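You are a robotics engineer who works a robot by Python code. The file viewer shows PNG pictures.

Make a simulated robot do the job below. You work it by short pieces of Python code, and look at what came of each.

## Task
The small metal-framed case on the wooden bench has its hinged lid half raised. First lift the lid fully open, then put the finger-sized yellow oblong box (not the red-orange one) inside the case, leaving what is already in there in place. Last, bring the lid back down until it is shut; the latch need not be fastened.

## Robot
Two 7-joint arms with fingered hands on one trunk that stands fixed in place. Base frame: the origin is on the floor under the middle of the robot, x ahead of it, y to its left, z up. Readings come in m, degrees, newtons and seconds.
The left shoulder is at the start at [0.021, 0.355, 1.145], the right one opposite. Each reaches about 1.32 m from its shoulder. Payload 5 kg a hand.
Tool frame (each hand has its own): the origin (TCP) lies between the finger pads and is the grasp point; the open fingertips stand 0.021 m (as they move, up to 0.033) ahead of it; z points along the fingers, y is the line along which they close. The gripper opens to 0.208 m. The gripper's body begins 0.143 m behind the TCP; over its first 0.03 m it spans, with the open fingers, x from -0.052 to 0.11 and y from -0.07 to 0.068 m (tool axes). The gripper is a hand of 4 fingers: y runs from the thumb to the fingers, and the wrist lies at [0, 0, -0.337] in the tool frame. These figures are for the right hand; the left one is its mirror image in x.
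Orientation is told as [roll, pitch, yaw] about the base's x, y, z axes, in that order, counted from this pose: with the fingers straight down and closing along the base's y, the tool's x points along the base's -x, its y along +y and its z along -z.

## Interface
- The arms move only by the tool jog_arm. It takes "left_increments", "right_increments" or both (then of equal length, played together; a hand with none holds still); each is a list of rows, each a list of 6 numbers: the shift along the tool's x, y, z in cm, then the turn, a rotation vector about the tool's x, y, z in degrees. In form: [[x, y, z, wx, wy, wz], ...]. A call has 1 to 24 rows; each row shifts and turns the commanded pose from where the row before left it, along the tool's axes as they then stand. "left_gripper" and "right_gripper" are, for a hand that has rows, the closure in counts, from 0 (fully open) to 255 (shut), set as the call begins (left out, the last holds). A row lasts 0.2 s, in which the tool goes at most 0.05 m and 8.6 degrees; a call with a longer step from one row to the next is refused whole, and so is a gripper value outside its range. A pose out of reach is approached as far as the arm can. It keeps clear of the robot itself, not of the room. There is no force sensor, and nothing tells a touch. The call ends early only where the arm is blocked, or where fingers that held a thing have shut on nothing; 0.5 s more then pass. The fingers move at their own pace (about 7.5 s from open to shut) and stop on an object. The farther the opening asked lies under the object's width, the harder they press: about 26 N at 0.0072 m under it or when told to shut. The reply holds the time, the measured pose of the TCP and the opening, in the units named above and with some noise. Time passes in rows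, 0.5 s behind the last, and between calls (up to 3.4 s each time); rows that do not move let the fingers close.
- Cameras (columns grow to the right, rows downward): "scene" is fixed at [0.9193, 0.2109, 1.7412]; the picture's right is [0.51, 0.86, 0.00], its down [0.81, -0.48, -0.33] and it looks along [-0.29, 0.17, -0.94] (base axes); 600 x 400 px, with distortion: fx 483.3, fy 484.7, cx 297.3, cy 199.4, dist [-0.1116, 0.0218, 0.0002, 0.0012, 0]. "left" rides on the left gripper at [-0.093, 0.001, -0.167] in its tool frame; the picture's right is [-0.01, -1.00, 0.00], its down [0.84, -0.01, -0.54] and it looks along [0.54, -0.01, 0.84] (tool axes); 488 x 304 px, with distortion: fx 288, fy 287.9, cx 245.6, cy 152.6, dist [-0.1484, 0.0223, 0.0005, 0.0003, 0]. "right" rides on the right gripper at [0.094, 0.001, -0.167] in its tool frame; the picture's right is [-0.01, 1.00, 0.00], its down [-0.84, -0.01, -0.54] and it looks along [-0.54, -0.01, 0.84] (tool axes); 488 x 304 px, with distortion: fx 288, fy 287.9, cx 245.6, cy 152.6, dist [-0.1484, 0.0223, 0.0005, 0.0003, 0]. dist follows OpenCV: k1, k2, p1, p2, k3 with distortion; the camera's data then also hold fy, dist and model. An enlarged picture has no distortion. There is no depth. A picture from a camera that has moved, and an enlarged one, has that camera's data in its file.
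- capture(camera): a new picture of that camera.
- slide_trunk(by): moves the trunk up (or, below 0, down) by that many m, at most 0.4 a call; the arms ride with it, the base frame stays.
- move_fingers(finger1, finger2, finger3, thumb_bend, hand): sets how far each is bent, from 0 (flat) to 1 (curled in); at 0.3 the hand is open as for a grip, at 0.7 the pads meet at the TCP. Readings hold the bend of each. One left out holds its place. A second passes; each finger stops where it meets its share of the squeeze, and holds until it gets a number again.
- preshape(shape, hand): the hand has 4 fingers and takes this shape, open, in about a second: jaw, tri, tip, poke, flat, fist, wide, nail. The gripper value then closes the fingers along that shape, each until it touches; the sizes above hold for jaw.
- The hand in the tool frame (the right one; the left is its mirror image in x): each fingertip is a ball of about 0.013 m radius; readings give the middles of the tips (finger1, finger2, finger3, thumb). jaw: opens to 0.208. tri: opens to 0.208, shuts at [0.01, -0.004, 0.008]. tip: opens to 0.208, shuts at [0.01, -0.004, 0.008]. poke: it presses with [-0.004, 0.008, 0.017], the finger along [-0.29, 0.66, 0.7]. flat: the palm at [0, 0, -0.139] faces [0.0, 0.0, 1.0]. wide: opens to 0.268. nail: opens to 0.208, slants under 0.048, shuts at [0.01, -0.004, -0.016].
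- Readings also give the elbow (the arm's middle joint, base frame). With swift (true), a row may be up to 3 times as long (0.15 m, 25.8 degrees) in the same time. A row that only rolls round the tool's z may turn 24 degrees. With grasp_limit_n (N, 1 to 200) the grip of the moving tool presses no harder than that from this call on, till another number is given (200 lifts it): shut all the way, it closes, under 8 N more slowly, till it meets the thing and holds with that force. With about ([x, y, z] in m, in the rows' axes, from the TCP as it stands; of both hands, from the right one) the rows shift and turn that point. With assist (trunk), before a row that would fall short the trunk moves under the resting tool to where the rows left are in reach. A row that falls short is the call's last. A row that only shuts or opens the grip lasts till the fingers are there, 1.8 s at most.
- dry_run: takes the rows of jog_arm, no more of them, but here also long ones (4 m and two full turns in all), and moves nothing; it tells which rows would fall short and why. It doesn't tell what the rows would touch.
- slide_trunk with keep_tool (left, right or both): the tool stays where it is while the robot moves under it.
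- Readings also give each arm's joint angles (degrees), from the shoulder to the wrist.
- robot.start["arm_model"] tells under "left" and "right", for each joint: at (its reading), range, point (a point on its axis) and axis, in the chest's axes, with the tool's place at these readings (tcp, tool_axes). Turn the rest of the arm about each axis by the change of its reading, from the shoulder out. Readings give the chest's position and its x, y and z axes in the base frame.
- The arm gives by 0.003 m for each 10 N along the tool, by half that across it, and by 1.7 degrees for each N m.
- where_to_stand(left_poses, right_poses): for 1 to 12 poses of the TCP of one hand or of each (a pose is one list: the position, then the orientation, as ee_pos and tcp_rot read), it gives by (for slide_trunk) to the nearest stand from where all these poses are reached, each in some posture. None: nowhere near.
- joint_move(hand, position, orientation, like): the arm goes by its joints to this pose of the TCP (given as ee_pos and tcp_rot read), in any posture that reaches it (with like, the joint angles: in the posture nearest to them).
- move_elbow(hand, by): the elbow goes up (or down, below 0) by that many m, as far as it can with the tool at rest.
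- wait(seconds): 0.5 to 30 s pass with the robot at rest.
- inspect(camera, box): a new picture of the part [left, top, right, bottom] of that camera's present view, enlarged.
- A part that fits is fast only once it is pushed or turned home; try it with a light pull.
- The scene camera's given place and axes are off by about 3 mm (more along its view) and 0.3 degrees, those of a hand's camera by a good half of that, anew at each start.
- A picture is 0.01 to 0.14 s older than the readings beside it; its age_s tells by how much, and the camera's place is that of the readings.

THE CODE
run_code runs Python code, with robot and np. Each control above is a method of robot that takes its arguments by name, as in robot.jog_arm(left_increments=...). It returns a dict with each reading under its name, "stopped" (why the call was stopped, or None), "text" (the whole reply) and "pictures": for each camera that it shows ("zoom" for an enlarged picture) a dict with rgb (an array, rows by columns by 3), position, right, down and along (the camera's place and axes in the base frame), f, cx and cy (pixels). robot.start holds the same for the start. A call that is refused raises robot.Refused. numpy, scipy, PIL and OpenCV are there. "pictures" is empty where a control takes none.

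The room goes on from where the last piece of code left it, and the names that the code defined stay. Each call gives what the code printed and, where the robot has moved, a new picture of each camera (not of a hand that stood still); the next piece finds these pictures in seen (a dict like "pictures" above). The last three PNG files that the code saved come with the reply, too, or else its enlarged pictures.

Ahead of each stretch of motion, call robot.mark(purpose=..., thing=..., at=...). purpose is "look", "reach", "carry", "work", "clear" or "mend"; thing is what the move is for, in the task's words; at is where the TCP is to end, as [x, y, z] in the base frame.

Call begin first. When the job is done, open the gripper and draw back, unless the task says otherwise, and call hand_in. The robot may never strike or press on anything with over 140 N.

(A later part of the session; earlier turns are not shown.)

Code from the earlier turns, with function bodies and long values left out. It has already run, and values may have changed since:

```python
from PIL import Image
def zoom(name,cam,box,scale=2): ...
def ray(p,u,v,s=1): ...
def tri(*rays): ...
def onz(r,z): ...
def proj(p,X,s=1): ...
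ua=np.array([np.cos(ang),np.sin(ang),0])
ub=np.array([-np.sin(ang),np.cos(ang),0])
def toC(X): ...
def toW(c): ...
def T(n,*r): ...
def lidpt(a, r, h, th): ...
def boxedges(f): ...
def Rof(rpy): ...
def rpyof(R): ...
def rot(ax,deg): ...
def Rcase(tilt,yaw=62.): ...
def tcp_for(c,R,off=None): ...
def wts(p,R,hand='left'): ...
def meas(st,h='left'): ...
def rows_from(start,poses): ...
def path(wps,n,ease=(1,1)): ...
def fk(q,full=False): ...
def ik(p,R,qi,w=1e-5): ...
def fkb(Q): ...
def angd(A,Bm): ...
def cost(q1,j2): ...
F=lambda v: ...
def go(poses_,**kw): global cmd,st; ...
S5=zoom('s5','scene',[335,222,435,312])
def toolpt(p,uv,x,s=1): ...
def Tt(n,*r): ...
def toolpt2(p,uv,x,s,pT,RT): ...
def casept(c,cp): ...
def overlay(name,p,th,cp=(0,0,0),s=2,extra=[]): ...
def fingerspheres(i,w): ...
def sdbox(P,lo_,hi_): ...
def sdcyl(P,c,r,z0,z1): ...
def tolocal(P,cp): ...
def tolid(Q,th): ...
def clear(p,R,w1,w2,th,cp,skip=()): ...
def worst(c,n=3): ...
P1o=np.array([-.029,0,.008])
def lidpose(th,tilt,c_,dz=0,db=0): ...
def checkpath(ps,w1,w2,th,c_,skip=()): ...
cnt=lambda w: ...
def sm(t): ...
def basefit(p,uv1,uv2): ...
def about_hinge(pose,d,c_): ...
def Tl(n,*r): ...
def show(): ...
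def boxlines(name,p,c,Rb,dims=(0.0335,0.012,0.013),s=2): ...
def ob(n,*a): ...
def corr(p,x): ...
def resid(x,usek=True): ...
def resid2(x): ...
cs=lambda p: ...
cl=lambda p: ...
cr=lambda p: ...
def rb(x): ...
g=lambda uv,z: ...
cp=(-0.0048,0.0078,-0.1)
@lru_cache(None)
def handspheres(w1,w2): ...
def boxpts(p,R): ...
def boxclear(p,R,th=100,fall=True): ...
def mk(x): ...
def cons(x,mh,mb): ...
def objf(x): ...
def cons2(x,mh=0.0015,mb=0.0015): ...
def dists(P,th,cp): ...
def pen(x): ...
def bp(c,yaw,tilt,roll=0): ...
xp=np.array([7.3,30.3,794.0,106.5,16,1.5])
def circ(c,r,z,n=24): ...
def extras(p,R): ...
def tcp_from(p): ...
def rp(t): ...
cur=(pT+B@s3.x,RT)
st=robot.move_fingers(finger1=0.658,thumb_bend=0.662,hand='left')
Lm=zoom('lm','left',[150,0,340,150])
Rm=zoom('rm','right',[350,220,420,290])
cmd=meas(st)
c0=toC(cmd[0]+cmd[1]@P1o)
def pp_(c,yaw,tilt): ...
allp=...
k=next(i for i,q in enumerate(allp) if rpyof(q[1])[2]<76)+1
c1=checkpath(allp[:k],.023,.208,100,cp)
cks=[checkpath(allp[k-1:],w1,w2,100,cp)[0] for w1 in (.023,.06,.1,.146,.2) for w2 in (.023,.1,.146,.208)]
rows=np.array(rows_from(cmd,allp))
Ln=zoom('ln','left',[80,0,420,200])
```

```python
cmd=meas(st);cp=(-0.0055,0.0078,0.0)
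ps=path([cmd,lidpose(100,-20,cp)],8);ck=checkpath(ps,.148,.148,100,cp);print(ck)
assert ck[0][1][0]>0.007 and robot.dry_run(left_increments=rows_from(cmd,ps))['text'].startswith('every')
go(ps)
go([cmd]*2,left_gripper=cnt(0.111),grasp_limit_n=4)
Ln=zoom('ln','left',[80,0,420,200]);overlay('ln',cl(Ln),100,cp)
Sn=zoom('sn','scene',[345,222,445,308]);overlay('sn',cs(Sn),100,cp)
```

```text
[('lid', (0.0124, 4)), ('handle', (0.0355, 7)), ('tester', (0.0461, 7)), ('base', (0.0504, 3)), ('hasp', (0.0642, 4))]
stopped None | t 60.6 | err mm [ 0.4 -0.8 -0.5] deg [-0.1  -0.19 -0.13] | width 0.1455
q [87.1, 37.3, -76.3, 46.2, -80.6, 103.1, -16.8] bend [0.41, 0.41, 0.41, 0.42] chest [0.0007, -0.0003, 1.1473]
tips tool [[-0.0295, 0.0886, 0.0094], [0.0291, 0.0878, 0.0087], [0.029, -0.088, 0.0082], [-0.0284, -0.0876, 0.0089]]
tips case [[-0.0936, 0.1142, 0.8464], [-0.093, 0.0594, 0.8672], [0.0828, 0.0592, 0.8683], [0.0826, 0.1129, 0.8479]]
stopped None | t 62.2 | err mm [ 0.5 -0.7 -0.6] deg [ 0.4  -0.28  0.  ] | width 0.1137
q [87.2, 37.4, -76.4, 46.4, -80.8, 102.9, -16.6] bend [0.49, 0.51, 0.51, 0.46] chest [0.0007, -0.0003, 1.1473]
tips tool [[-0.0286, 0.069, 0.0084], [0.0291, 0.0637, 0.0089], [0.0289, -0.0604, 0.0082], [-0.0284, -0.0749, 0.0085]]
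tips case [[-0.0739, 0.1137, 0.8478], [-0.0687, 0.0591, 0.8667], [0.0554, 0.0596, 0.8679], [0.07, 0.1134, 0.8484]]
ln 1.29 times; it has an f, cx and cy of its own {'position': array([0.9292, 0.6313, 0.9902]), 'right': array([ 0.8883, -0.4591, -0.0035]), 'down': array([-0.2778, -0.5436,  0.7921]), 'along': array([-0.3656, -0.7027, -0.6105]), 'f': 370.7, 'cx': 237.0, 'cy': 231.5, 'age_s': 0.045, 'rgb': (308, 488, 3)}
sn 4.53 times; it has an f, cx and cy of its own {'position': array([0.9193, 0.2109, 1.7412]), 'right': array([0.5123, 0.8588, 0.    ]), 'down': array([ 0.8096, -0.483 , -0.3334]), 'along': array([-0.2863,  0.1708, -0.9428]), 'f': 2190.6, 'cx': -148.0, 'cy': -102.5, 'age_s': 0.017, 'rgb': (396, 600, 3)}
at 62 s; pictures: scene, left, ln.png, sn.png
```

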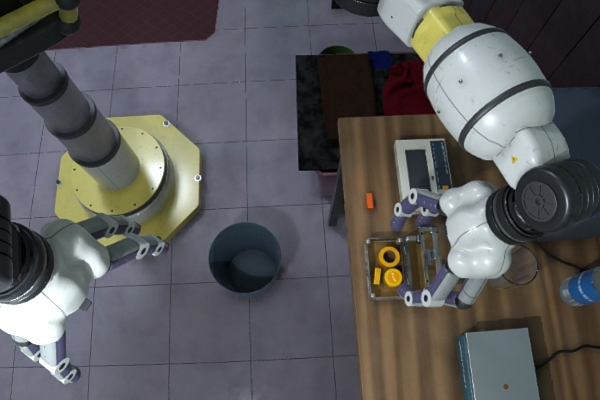

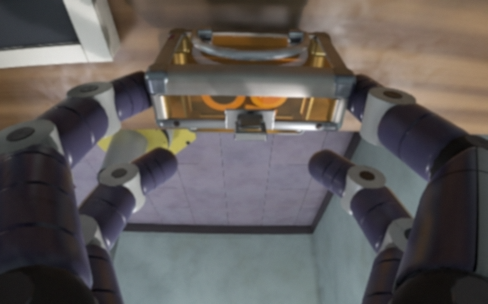

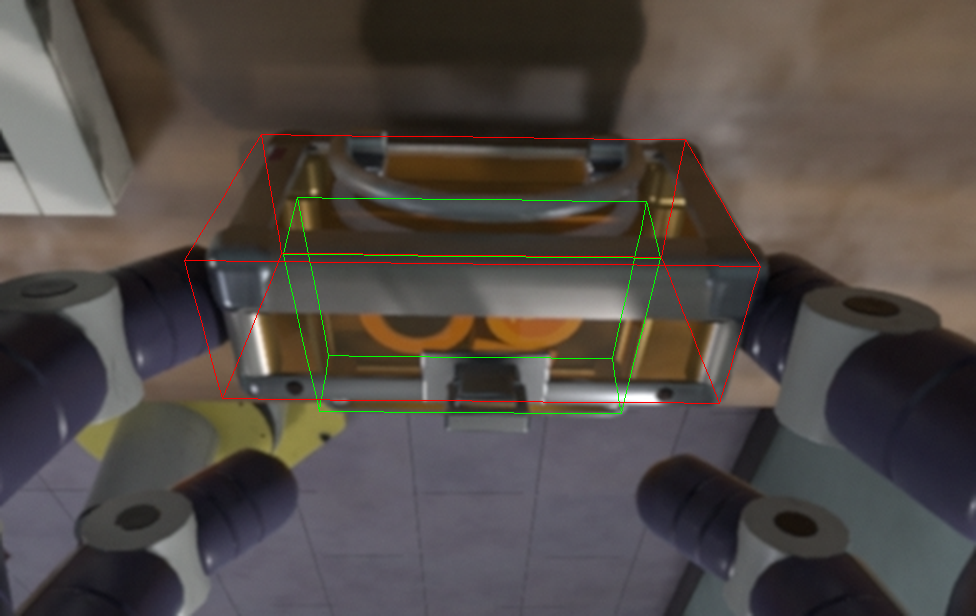

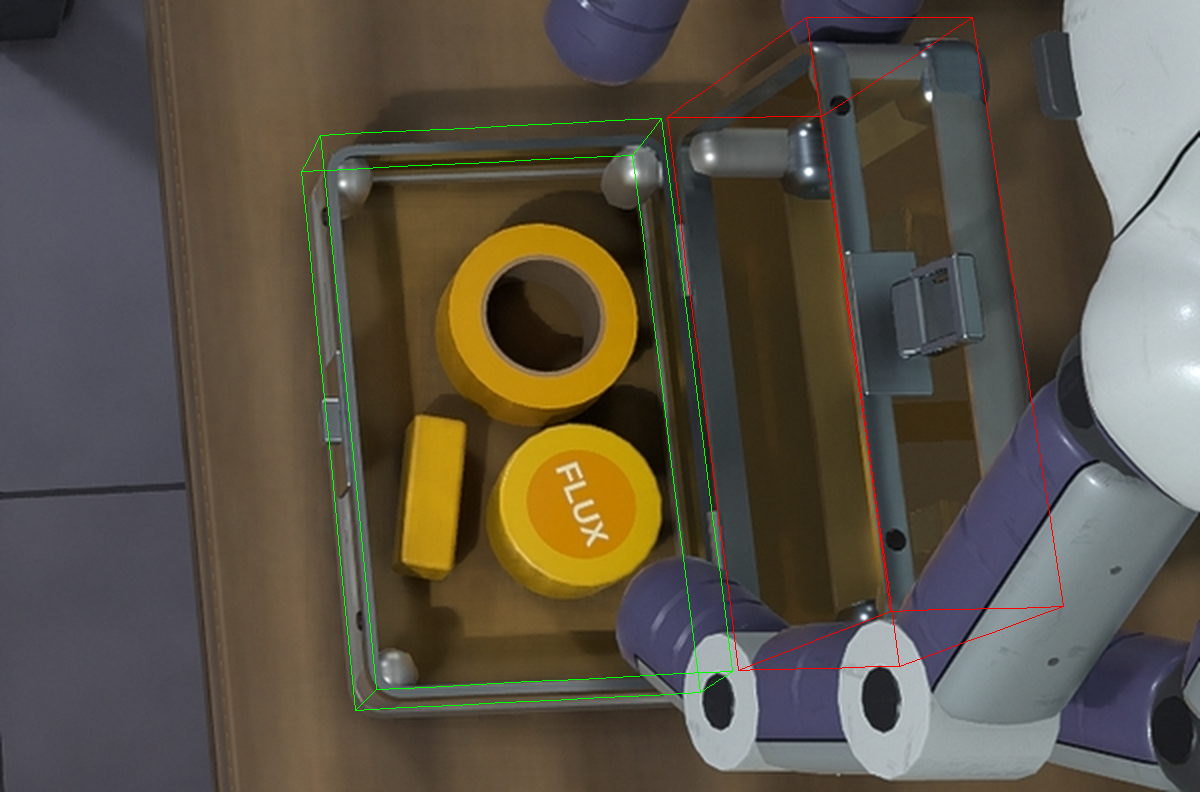

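```python
cmd=meas(st);c=toC(cmd[0]+cmd[1]@P1o);cp=(float(c[0]),0.0076,0.0)
h=tolid(tolocal(c,cp),100)[0];print(h);HR,HH=h[1],h[2]
n=24;t=np.linspace(0,1,2001);v=np.sin(np.clip(t/0.2,0,1)*np.pi/2)*np.sin(np.clip((1-t)/0.45,0,1)*np.pi/2);cc=np.cumsum(v);cc/=cc[-1]
u=np.interp(np.arange(1,n+1)/n,t,cc);turn=101*u
tl=np.where(turn<35,turn,np.where(turn<59,turn-(turn-35)**2/48,47))
ths=list(100-turn);ps=[]
for th_,x in zip(ths,tl):
    R=rot(ua,x)@cmd[1];ps.append((tcp_for(casept(lidpt(0,HR,HH,th_),cp)[0],R,P1o),R))
ck=checkpath(ps,.119,.096,ths,cp);print(ck);rows=np.array(rows_from(cmd,ps));print(np.linalg.norm(rows[:,3:],axis=1).max(),toC(ps[-1][0]+ps[-1][1]@P1o))
assert ck[1][1][0]>0.004 and robot.dry_run(left_increments=rows.tolist())['text'].startswith('every')
robot.mark(purpose='work',thing='hinged lid of the case (bring it down shut)',at=F(ps[-1][0]))
go(ps)
Ln=zoom('ln','left',[80,0,420,200]);overlay('ln',cl(Ln),0,cp)
Sn=zoom('sn','scene',[345,222,445,308]);overlay('sn',cs(Sn),0,cp)
Rm=zoom('rm','right',[350,220,420,290])
```

```text
[0.     0.0605 0.0187]
[('lid', (-0.002, 0)), ('base', (0.0075, 23)), ('bench', (0.0094, 23)), ('handle', (0.0203, 23)), ('tape', (0.032, 23))]
5.509713173107476 [-0.0049  0.0245  0.8096]
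stopped None | t 67.2 | err mm [-0.5  2.3  1.6] deg [-0.2   0.19 -0.19] | width 0.1135
q [89.4, 38.8, -93.2, 93.0, -115.4, 98.2, 24.9] bend [0.48, 0.51, 0.52, 0.46] chest [0.001, -0.0003, 1.1423]
tips tool [[-0.0286, 0.069, 0.0084], [0.0291, 0.0637, 0.0089], [0.0289, -0.0604, 0.0082], [-0.0284, -0.0749, 0.0085]]
tips case [[-0.0743, 0.0271, 0.8106], [-0.0693, -0.024, 0.7838], [0.0548, -0.025, 0.7845], [0.0696, 0.026, 0.8104]]
ln 1.29 times; it has an f, cx and cy of its own {'position': array([0.8201, 0.4292, 0.9953]), 'right': array([ 0.8856, -0.4645,  0.0067]), 'down': array([-0.4631, -0.8813,  0.0936]), 'along': array([-0.0376, -0.086 , -0.9956]), 'f': 370.7, 'cx': 237.0, 'cy': 231.5, 'age_s': 0.021, 'rgb': (308, 488, 3)}
sn 4.53 times; it has an f, cx and cy of its own {'position': array([0.9193, 0.2109, 1.7412]), 'right': array([0.5123, 0.8588, 0.    ]), 'down': array([ 0.8096, -0.483 , -0.3334]), 'along': array([-0.2863,  0.1708, -0.9428]), 'f': 2190.6, 'cx': -148.0, 'cy': -102.5, 'age_s': 0.026, 'rgb': (396, 600, 3)}
rm 3.74 times; it has an f, cx and cy of its own {'position': array([ 0.5882, -0.0424,  1.1643]), 'right': array([-0.4503,  0.8929,  0.0001]), 'down': array([0.7522, 0.3793, 0.5389]), 'along': array([ 0.4811,  0.2427, -0.8424]), 'f': 1077.3, 'cx': -317.3, 'cy': -259.5, 'age_s': 0.028, 'rgb': (308, 488, 3)}
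at 67 s; pictures: scene, left, ln.png, sn.png, rm.png
```

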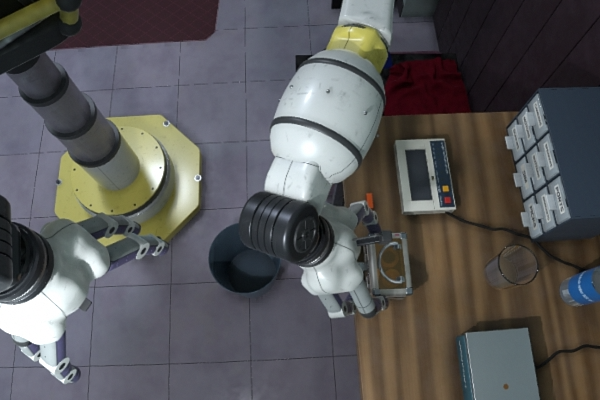

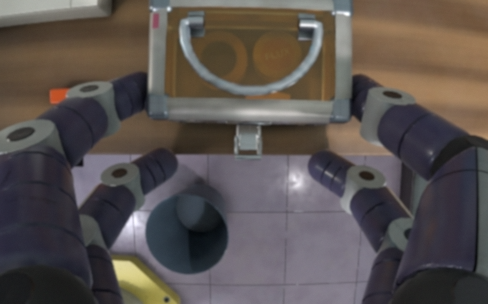

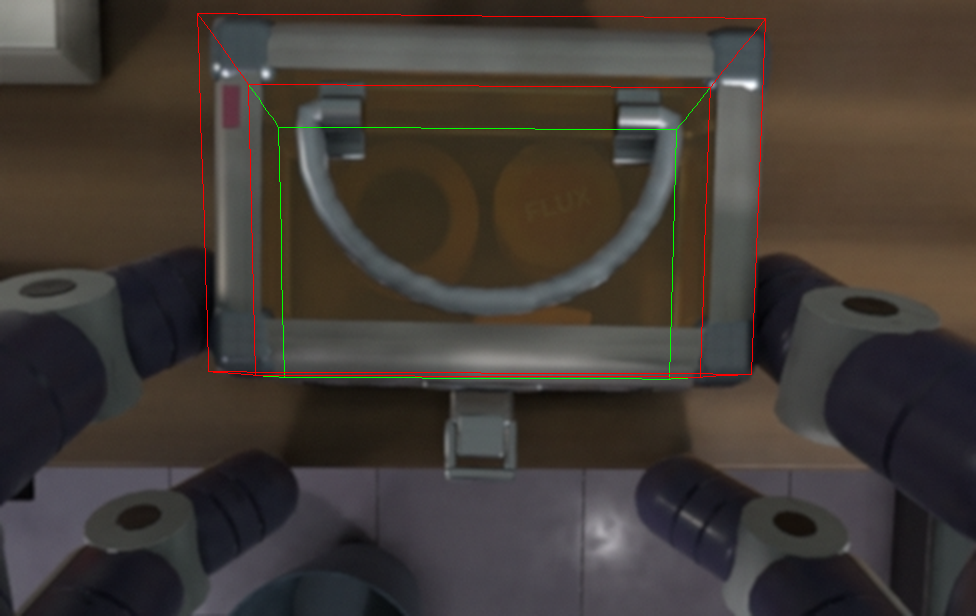

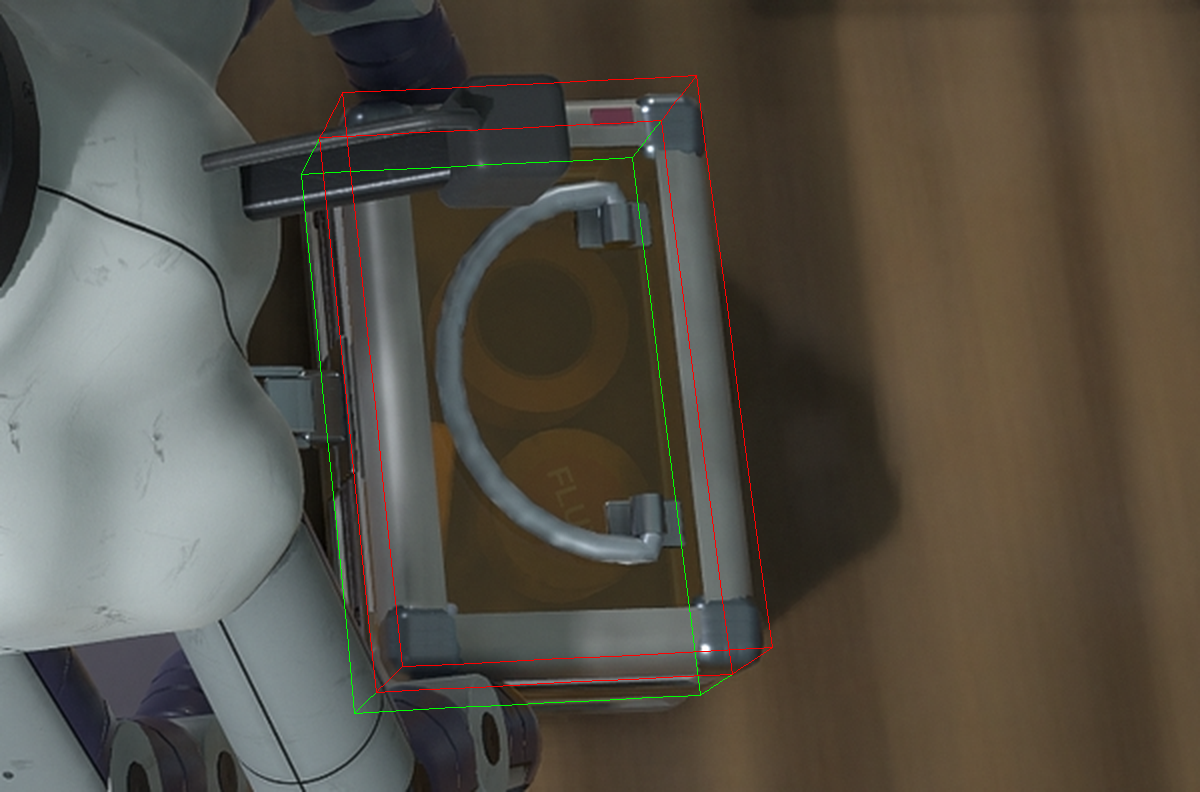

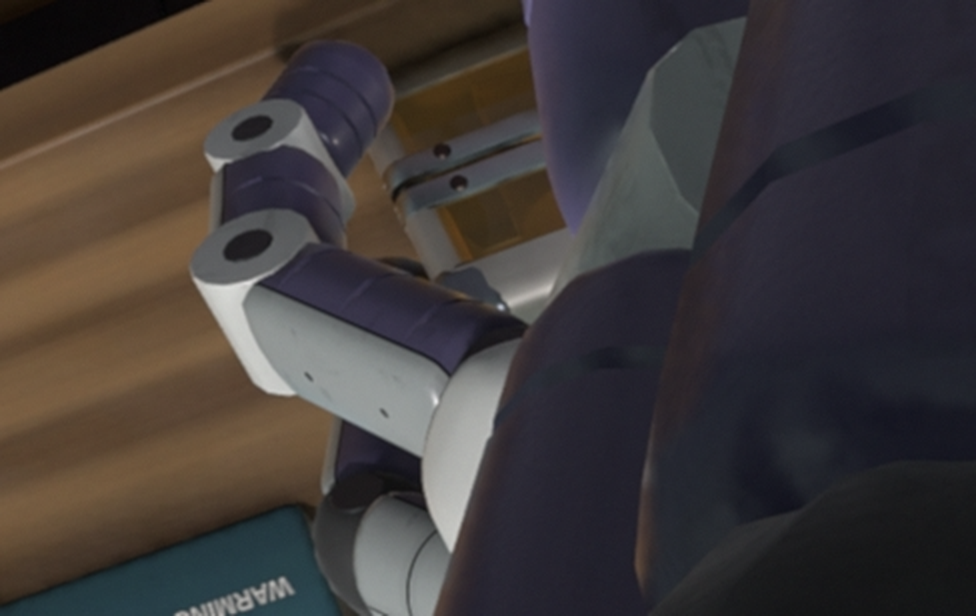

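```python
Rn=zoom('rn','right',[368,228,398,252])
def onb(r,b):
    o,d=r;return toC(o+d*(b-toC(o)[1])/(d@ub))
print(onb(ray(cr(Rm),443,151,2),0.0076),onb(ray(cr(Rm),459,183,2),0.0076))
Image.fromarray(S5['rgb'][280:380,230:330]).resize((800,800),Image.LANCZOS).save('c.png')
```

```text
rn 11.18 times; it has an f, cx and cy of its own {'position': array([ 0.5882, -0.0424,  1.1643]), 'right': array([-0.4503,  0.8929,  0.0001]), 'down': array([0.7522, 0.3793, 0.5389]), 'along': array([ 0.4811,  0.2427, -0.8424]), 'f': 3220.3, 'cx': -1375.6, 'cy': -876.5, 'age_s': 0.028, 'rgb': (308, 488, 3)}
[0.0404 0.0076 0.7861] [0.0406 0.0076 0.7963]
at 67 s; pictures: rn.png, c.png
```

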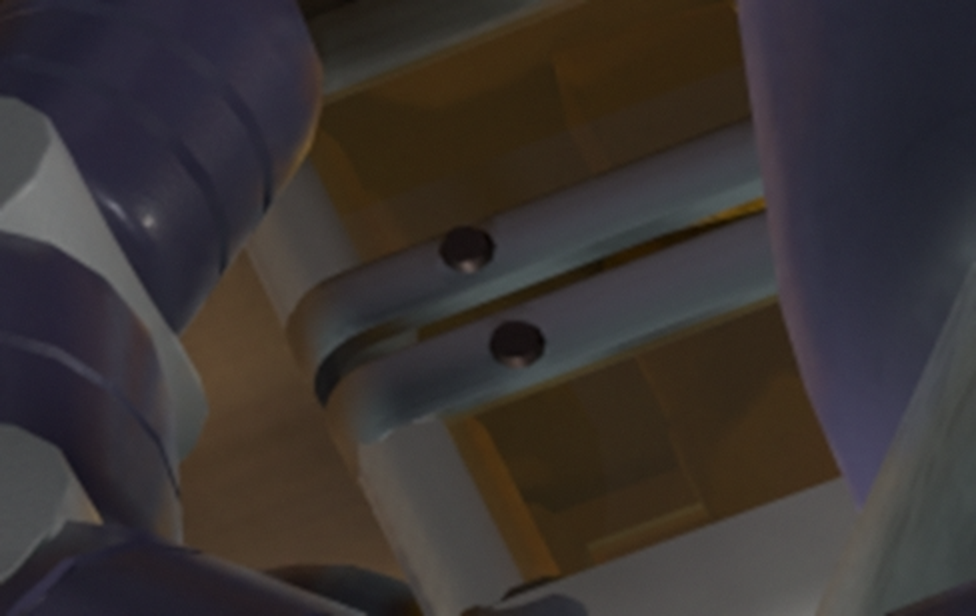

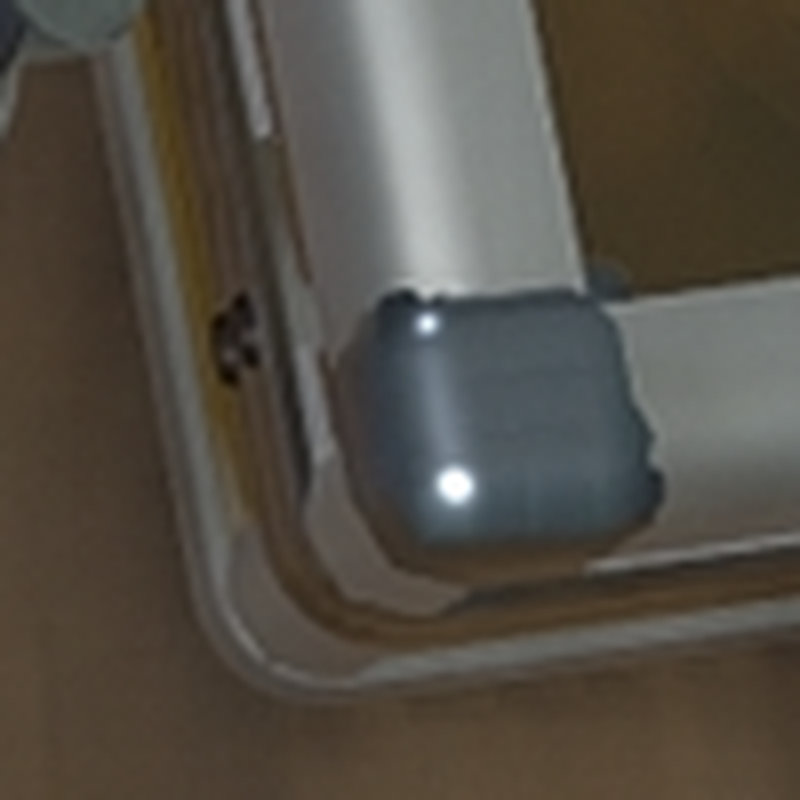

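```python
p,R=cmd
robot.mark(purpose='work',thing='hinged lid of the case (bring it down shut)',at=F(p-[0,0,0.0042]))
go([(p-[0,0,z],R) for z in (0.0015,0.0032,0.0042)])
Rn=zoom('rn','right',[368,228,398,252])
```

```text
stopped None | t 68.1 | err mm [0.8 1.6 3.2] deg [ 0.    0.28 -0.05] | width 0.1132
q [89.2, 38.7, -93.3, 93.0, -115.6, 98.1, 25.1] bend [0.48, 0.51, 0.52, 0.46] chest [0.0008, -0.0004, 1.1423]
tips tool [[-0.0286, 0.069, 0.0084], [0.0291, 0.0637, 0.0089], [0.0289, -0.0604, 0.0082], [-0.0284, -0.0749, 0.0085]]
tips case [[-0.0731, 0.0262, 0.8082], [-0.068, -0.0248, 0.7812], [0.0561, -0.0255, 0.7817], [0.0708, 0.0254, 0.8078]]
rn 11.18 times; it has an f, cx and cy of its own {'position': array([ 0.5881, -0.0425,  1.1644]), 'right': array([-0.4504,  0.8929,  0.0001]), 'down': array([0.7521, 0.3793, 0.539 ]), 'along': array([ 0.4812,  0.2428, -0.8423]), 'f': 3220.3, 'cx': -1375.6, 'cy': -876.5, 'age_s': 0.023, 'rgb': (308, 488, 3)}
at 68 s; pictures: scene, rn.png
```

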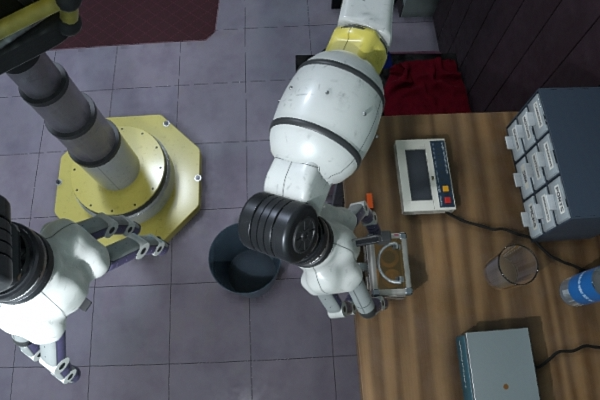

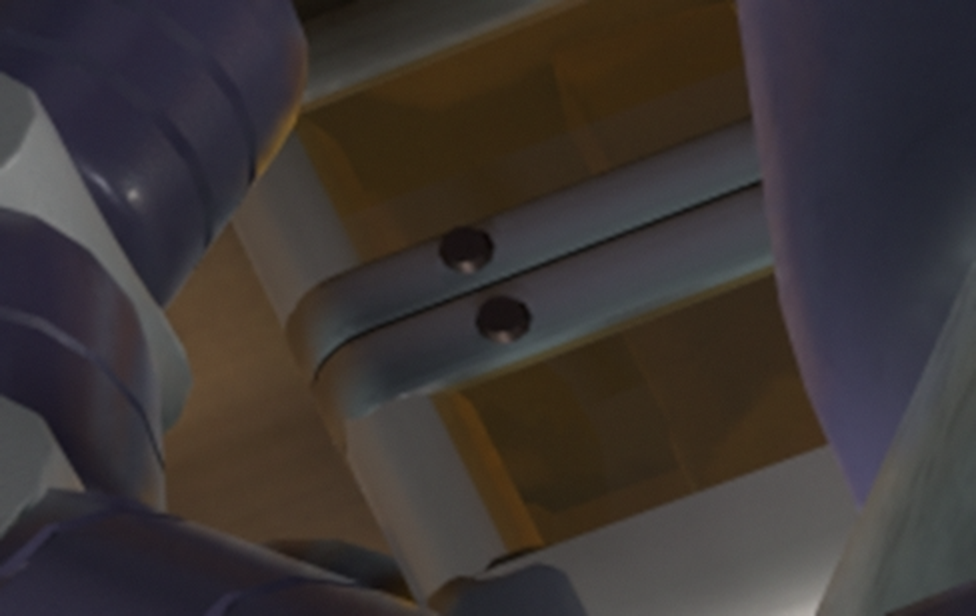

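```python
cmd=meas(st);c0=toC(cmd[0]+cmd[1]@P1o)
end=pp_(c0+[-0.075,-0.03,0.17],62,22)
ps=path([cmd,pp_(c0+[0,-0.012,0.06],62,26),end],13)
assert robot.dry_run(left_increments=rows_from(cmd,ps))['text'].startswith('every')
robot.mark(purpose='clear',thing='hinged lid of the case',at=F(end[0]))
go([cmd],left_gripper=cnt(0.16))
tp=np.array(st['left_fingertips']);w1=round(float(2*min(tp[0,1],-tp[3,1])-0.026),3);w2=round(float(2*min(tp[1,1],-tp[2,1])-0.026),3)
ck=checkpath(ps,w1,w2,0,cp);print(w1,w2,ck)
assert dict(ck)['lid'][0]>0.008
go(ps)
Rn=zoom('rn','right',[360,222,410,272])
Sn=zoom('sn','scene',[335,180,470,315])
Ln=zoom('ln','left',[220,0,400,110])
```

```text
stopped None | t 69.5 | err mm [-0.1 -0.9 -1.6] deg [-0.2  -0.09 -0.05] | width 0.1597
q [89.1, 38.7, -93.3, 92.9, -115.5, 98.0, 25.0] bend [0.39, 0.4, 0.4, 0.39] chest [0.001, -0.0003, 1.1423]
tips tool [[-0.0298, 0.0918, 0.0086], [0.0291, 0.092, 0.0092], [0.0288, -0.0916, 0.0078], [-0.0293, -0.0936, 0.009]]
tips case [[-0.096, 0.0267, 0.8068], [-0.0964, -0.0254, 0.7793], [0.0872, -0.0267, 0.7807], [0.0894, 0.0255, 0.8062]]
0.158 0.157 [('bench', (0.0132, 0)), ('lid', (0.0166, 0)), ('base', (0.0236, 0)), ('handle', (0.0362, 1)), ('red', (0.04, 0))]
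stopped None | t 72.5 | err mm [-0.5 -1.  -1.6] deg [-0.3  0.  -0.3] | width 0.1597
q [107.4, 45.2, -97.0, 102.2, -96.7, 102.6, 25.6] bend [0.39, 0.4, 0.39, 0.39] chest [0.001, 0.0003, 1.1471]
tips tool [[-0.0298, 0.0918, 0.0086], [0.0291, 0.092, 0.0092], [0.0288, -0.0916, 0.0078], [-0.0293, -0.0936, 0.009]]
tips case [[-0.1712, -0.0035, 0.9766], [-0.1717, -0.058, 0.9543], [0.0119, -0.0592, 0.9557], [0.0142, -0.0047, 0.9761]]
rn 5.33 times; it has an f, cx and cy of its own {'position': array([ 0.588 , -0.0425,  1.1644]), 'right': array([-0.4502,  0.8929,  0.0007]), 'down': array([0.7525, 0.3789, 0.5388]), 'along': array([ 0.4808,  0.243 , -0.8425]), 'f': 1536.3, 'cx': -547.0, 'cy': -382.6, 'age_s': 0.035, 'rgb': (308, 488, 3)}
sn 2.89 times; it has an f, cx and cy of its own {'position': array([0.9193, 0.2109, 1.7412]), 'right': array([0.5123, 0.8588, 0.    ]), 'down': array([ 0.8096, -0.483 , -0.3334]), 'along': array([-0.2863,  0.1708, -0.9428]), 'f': 1394.4, 'cx': -8.5, 'cy': 56.5, 'age_s': 0.034, 'rgb': (396, 600, 3)}
ln 2.46 times; it has an f, cx and cy of its own {'position': array([0.7483, 0.4507, 1.1613]), 'right': array([ 0.8863, -0.4631,  0.0063]), 'down': array([-0.456 , -0.8702,  0.1869]), 'along': array([-0.0811, -0.1685, -0.9824]), 'f': 708.1, 'cx': 68.0, 'cy': 413.5, 'age_s': 0.028, 'rgb': (308, 488, 3)}
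at 73 s; pictures: scene, left, rn.png, sn.png, ln.png
```

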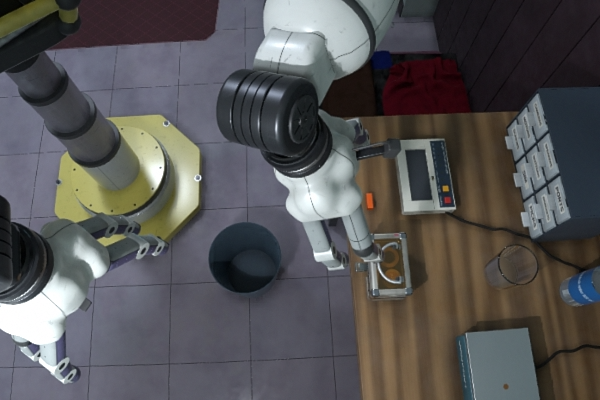

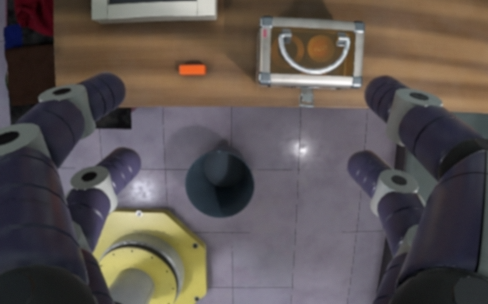

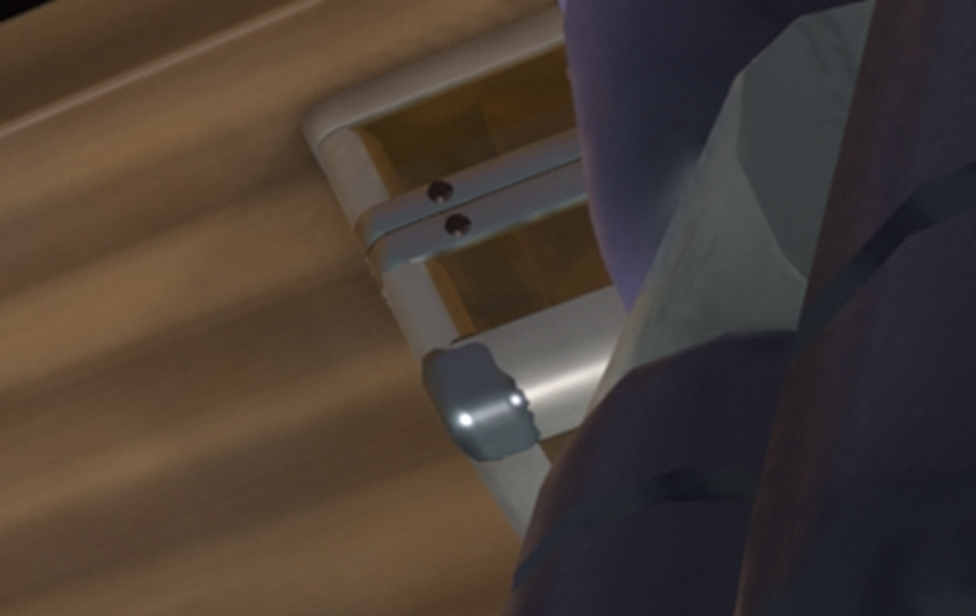

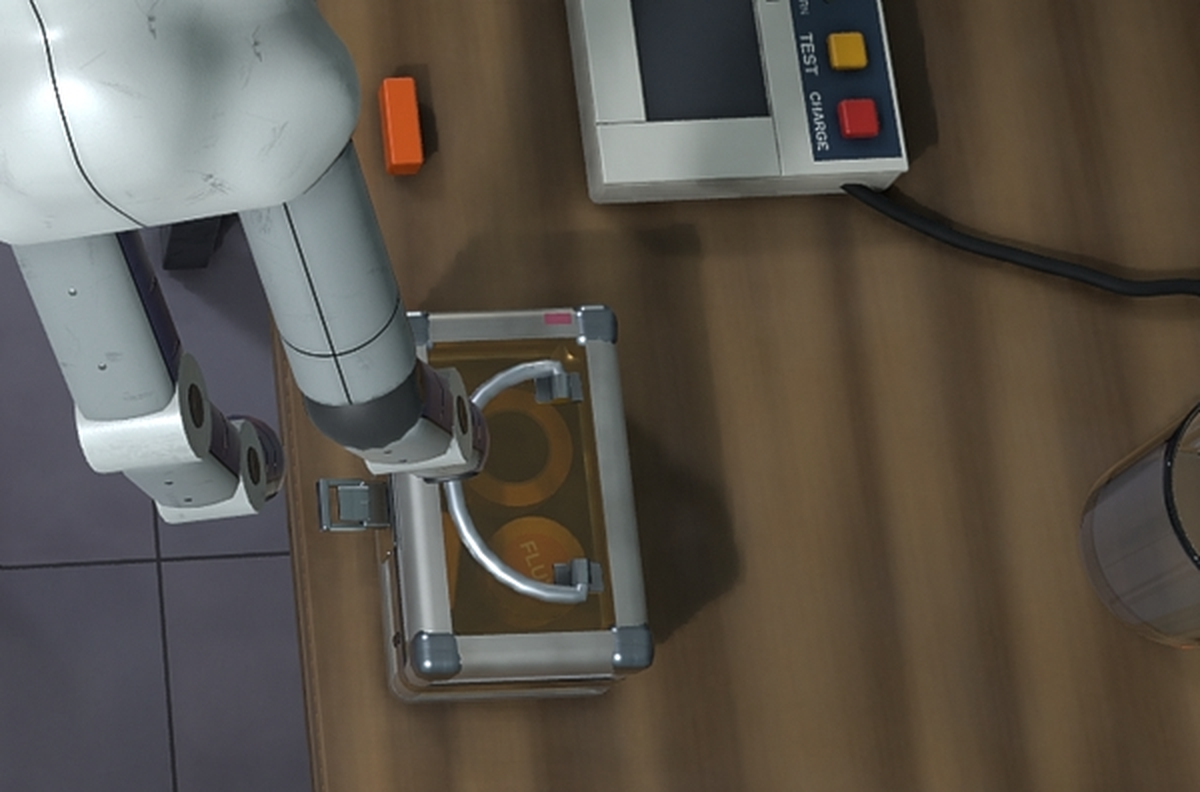

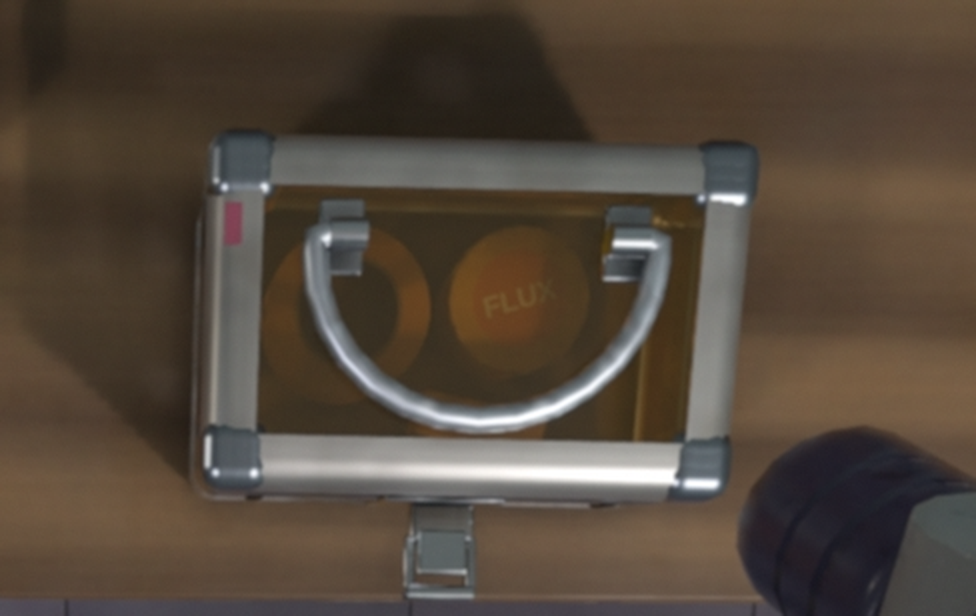

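Request:
hand_in()

```text
Handed in.
```

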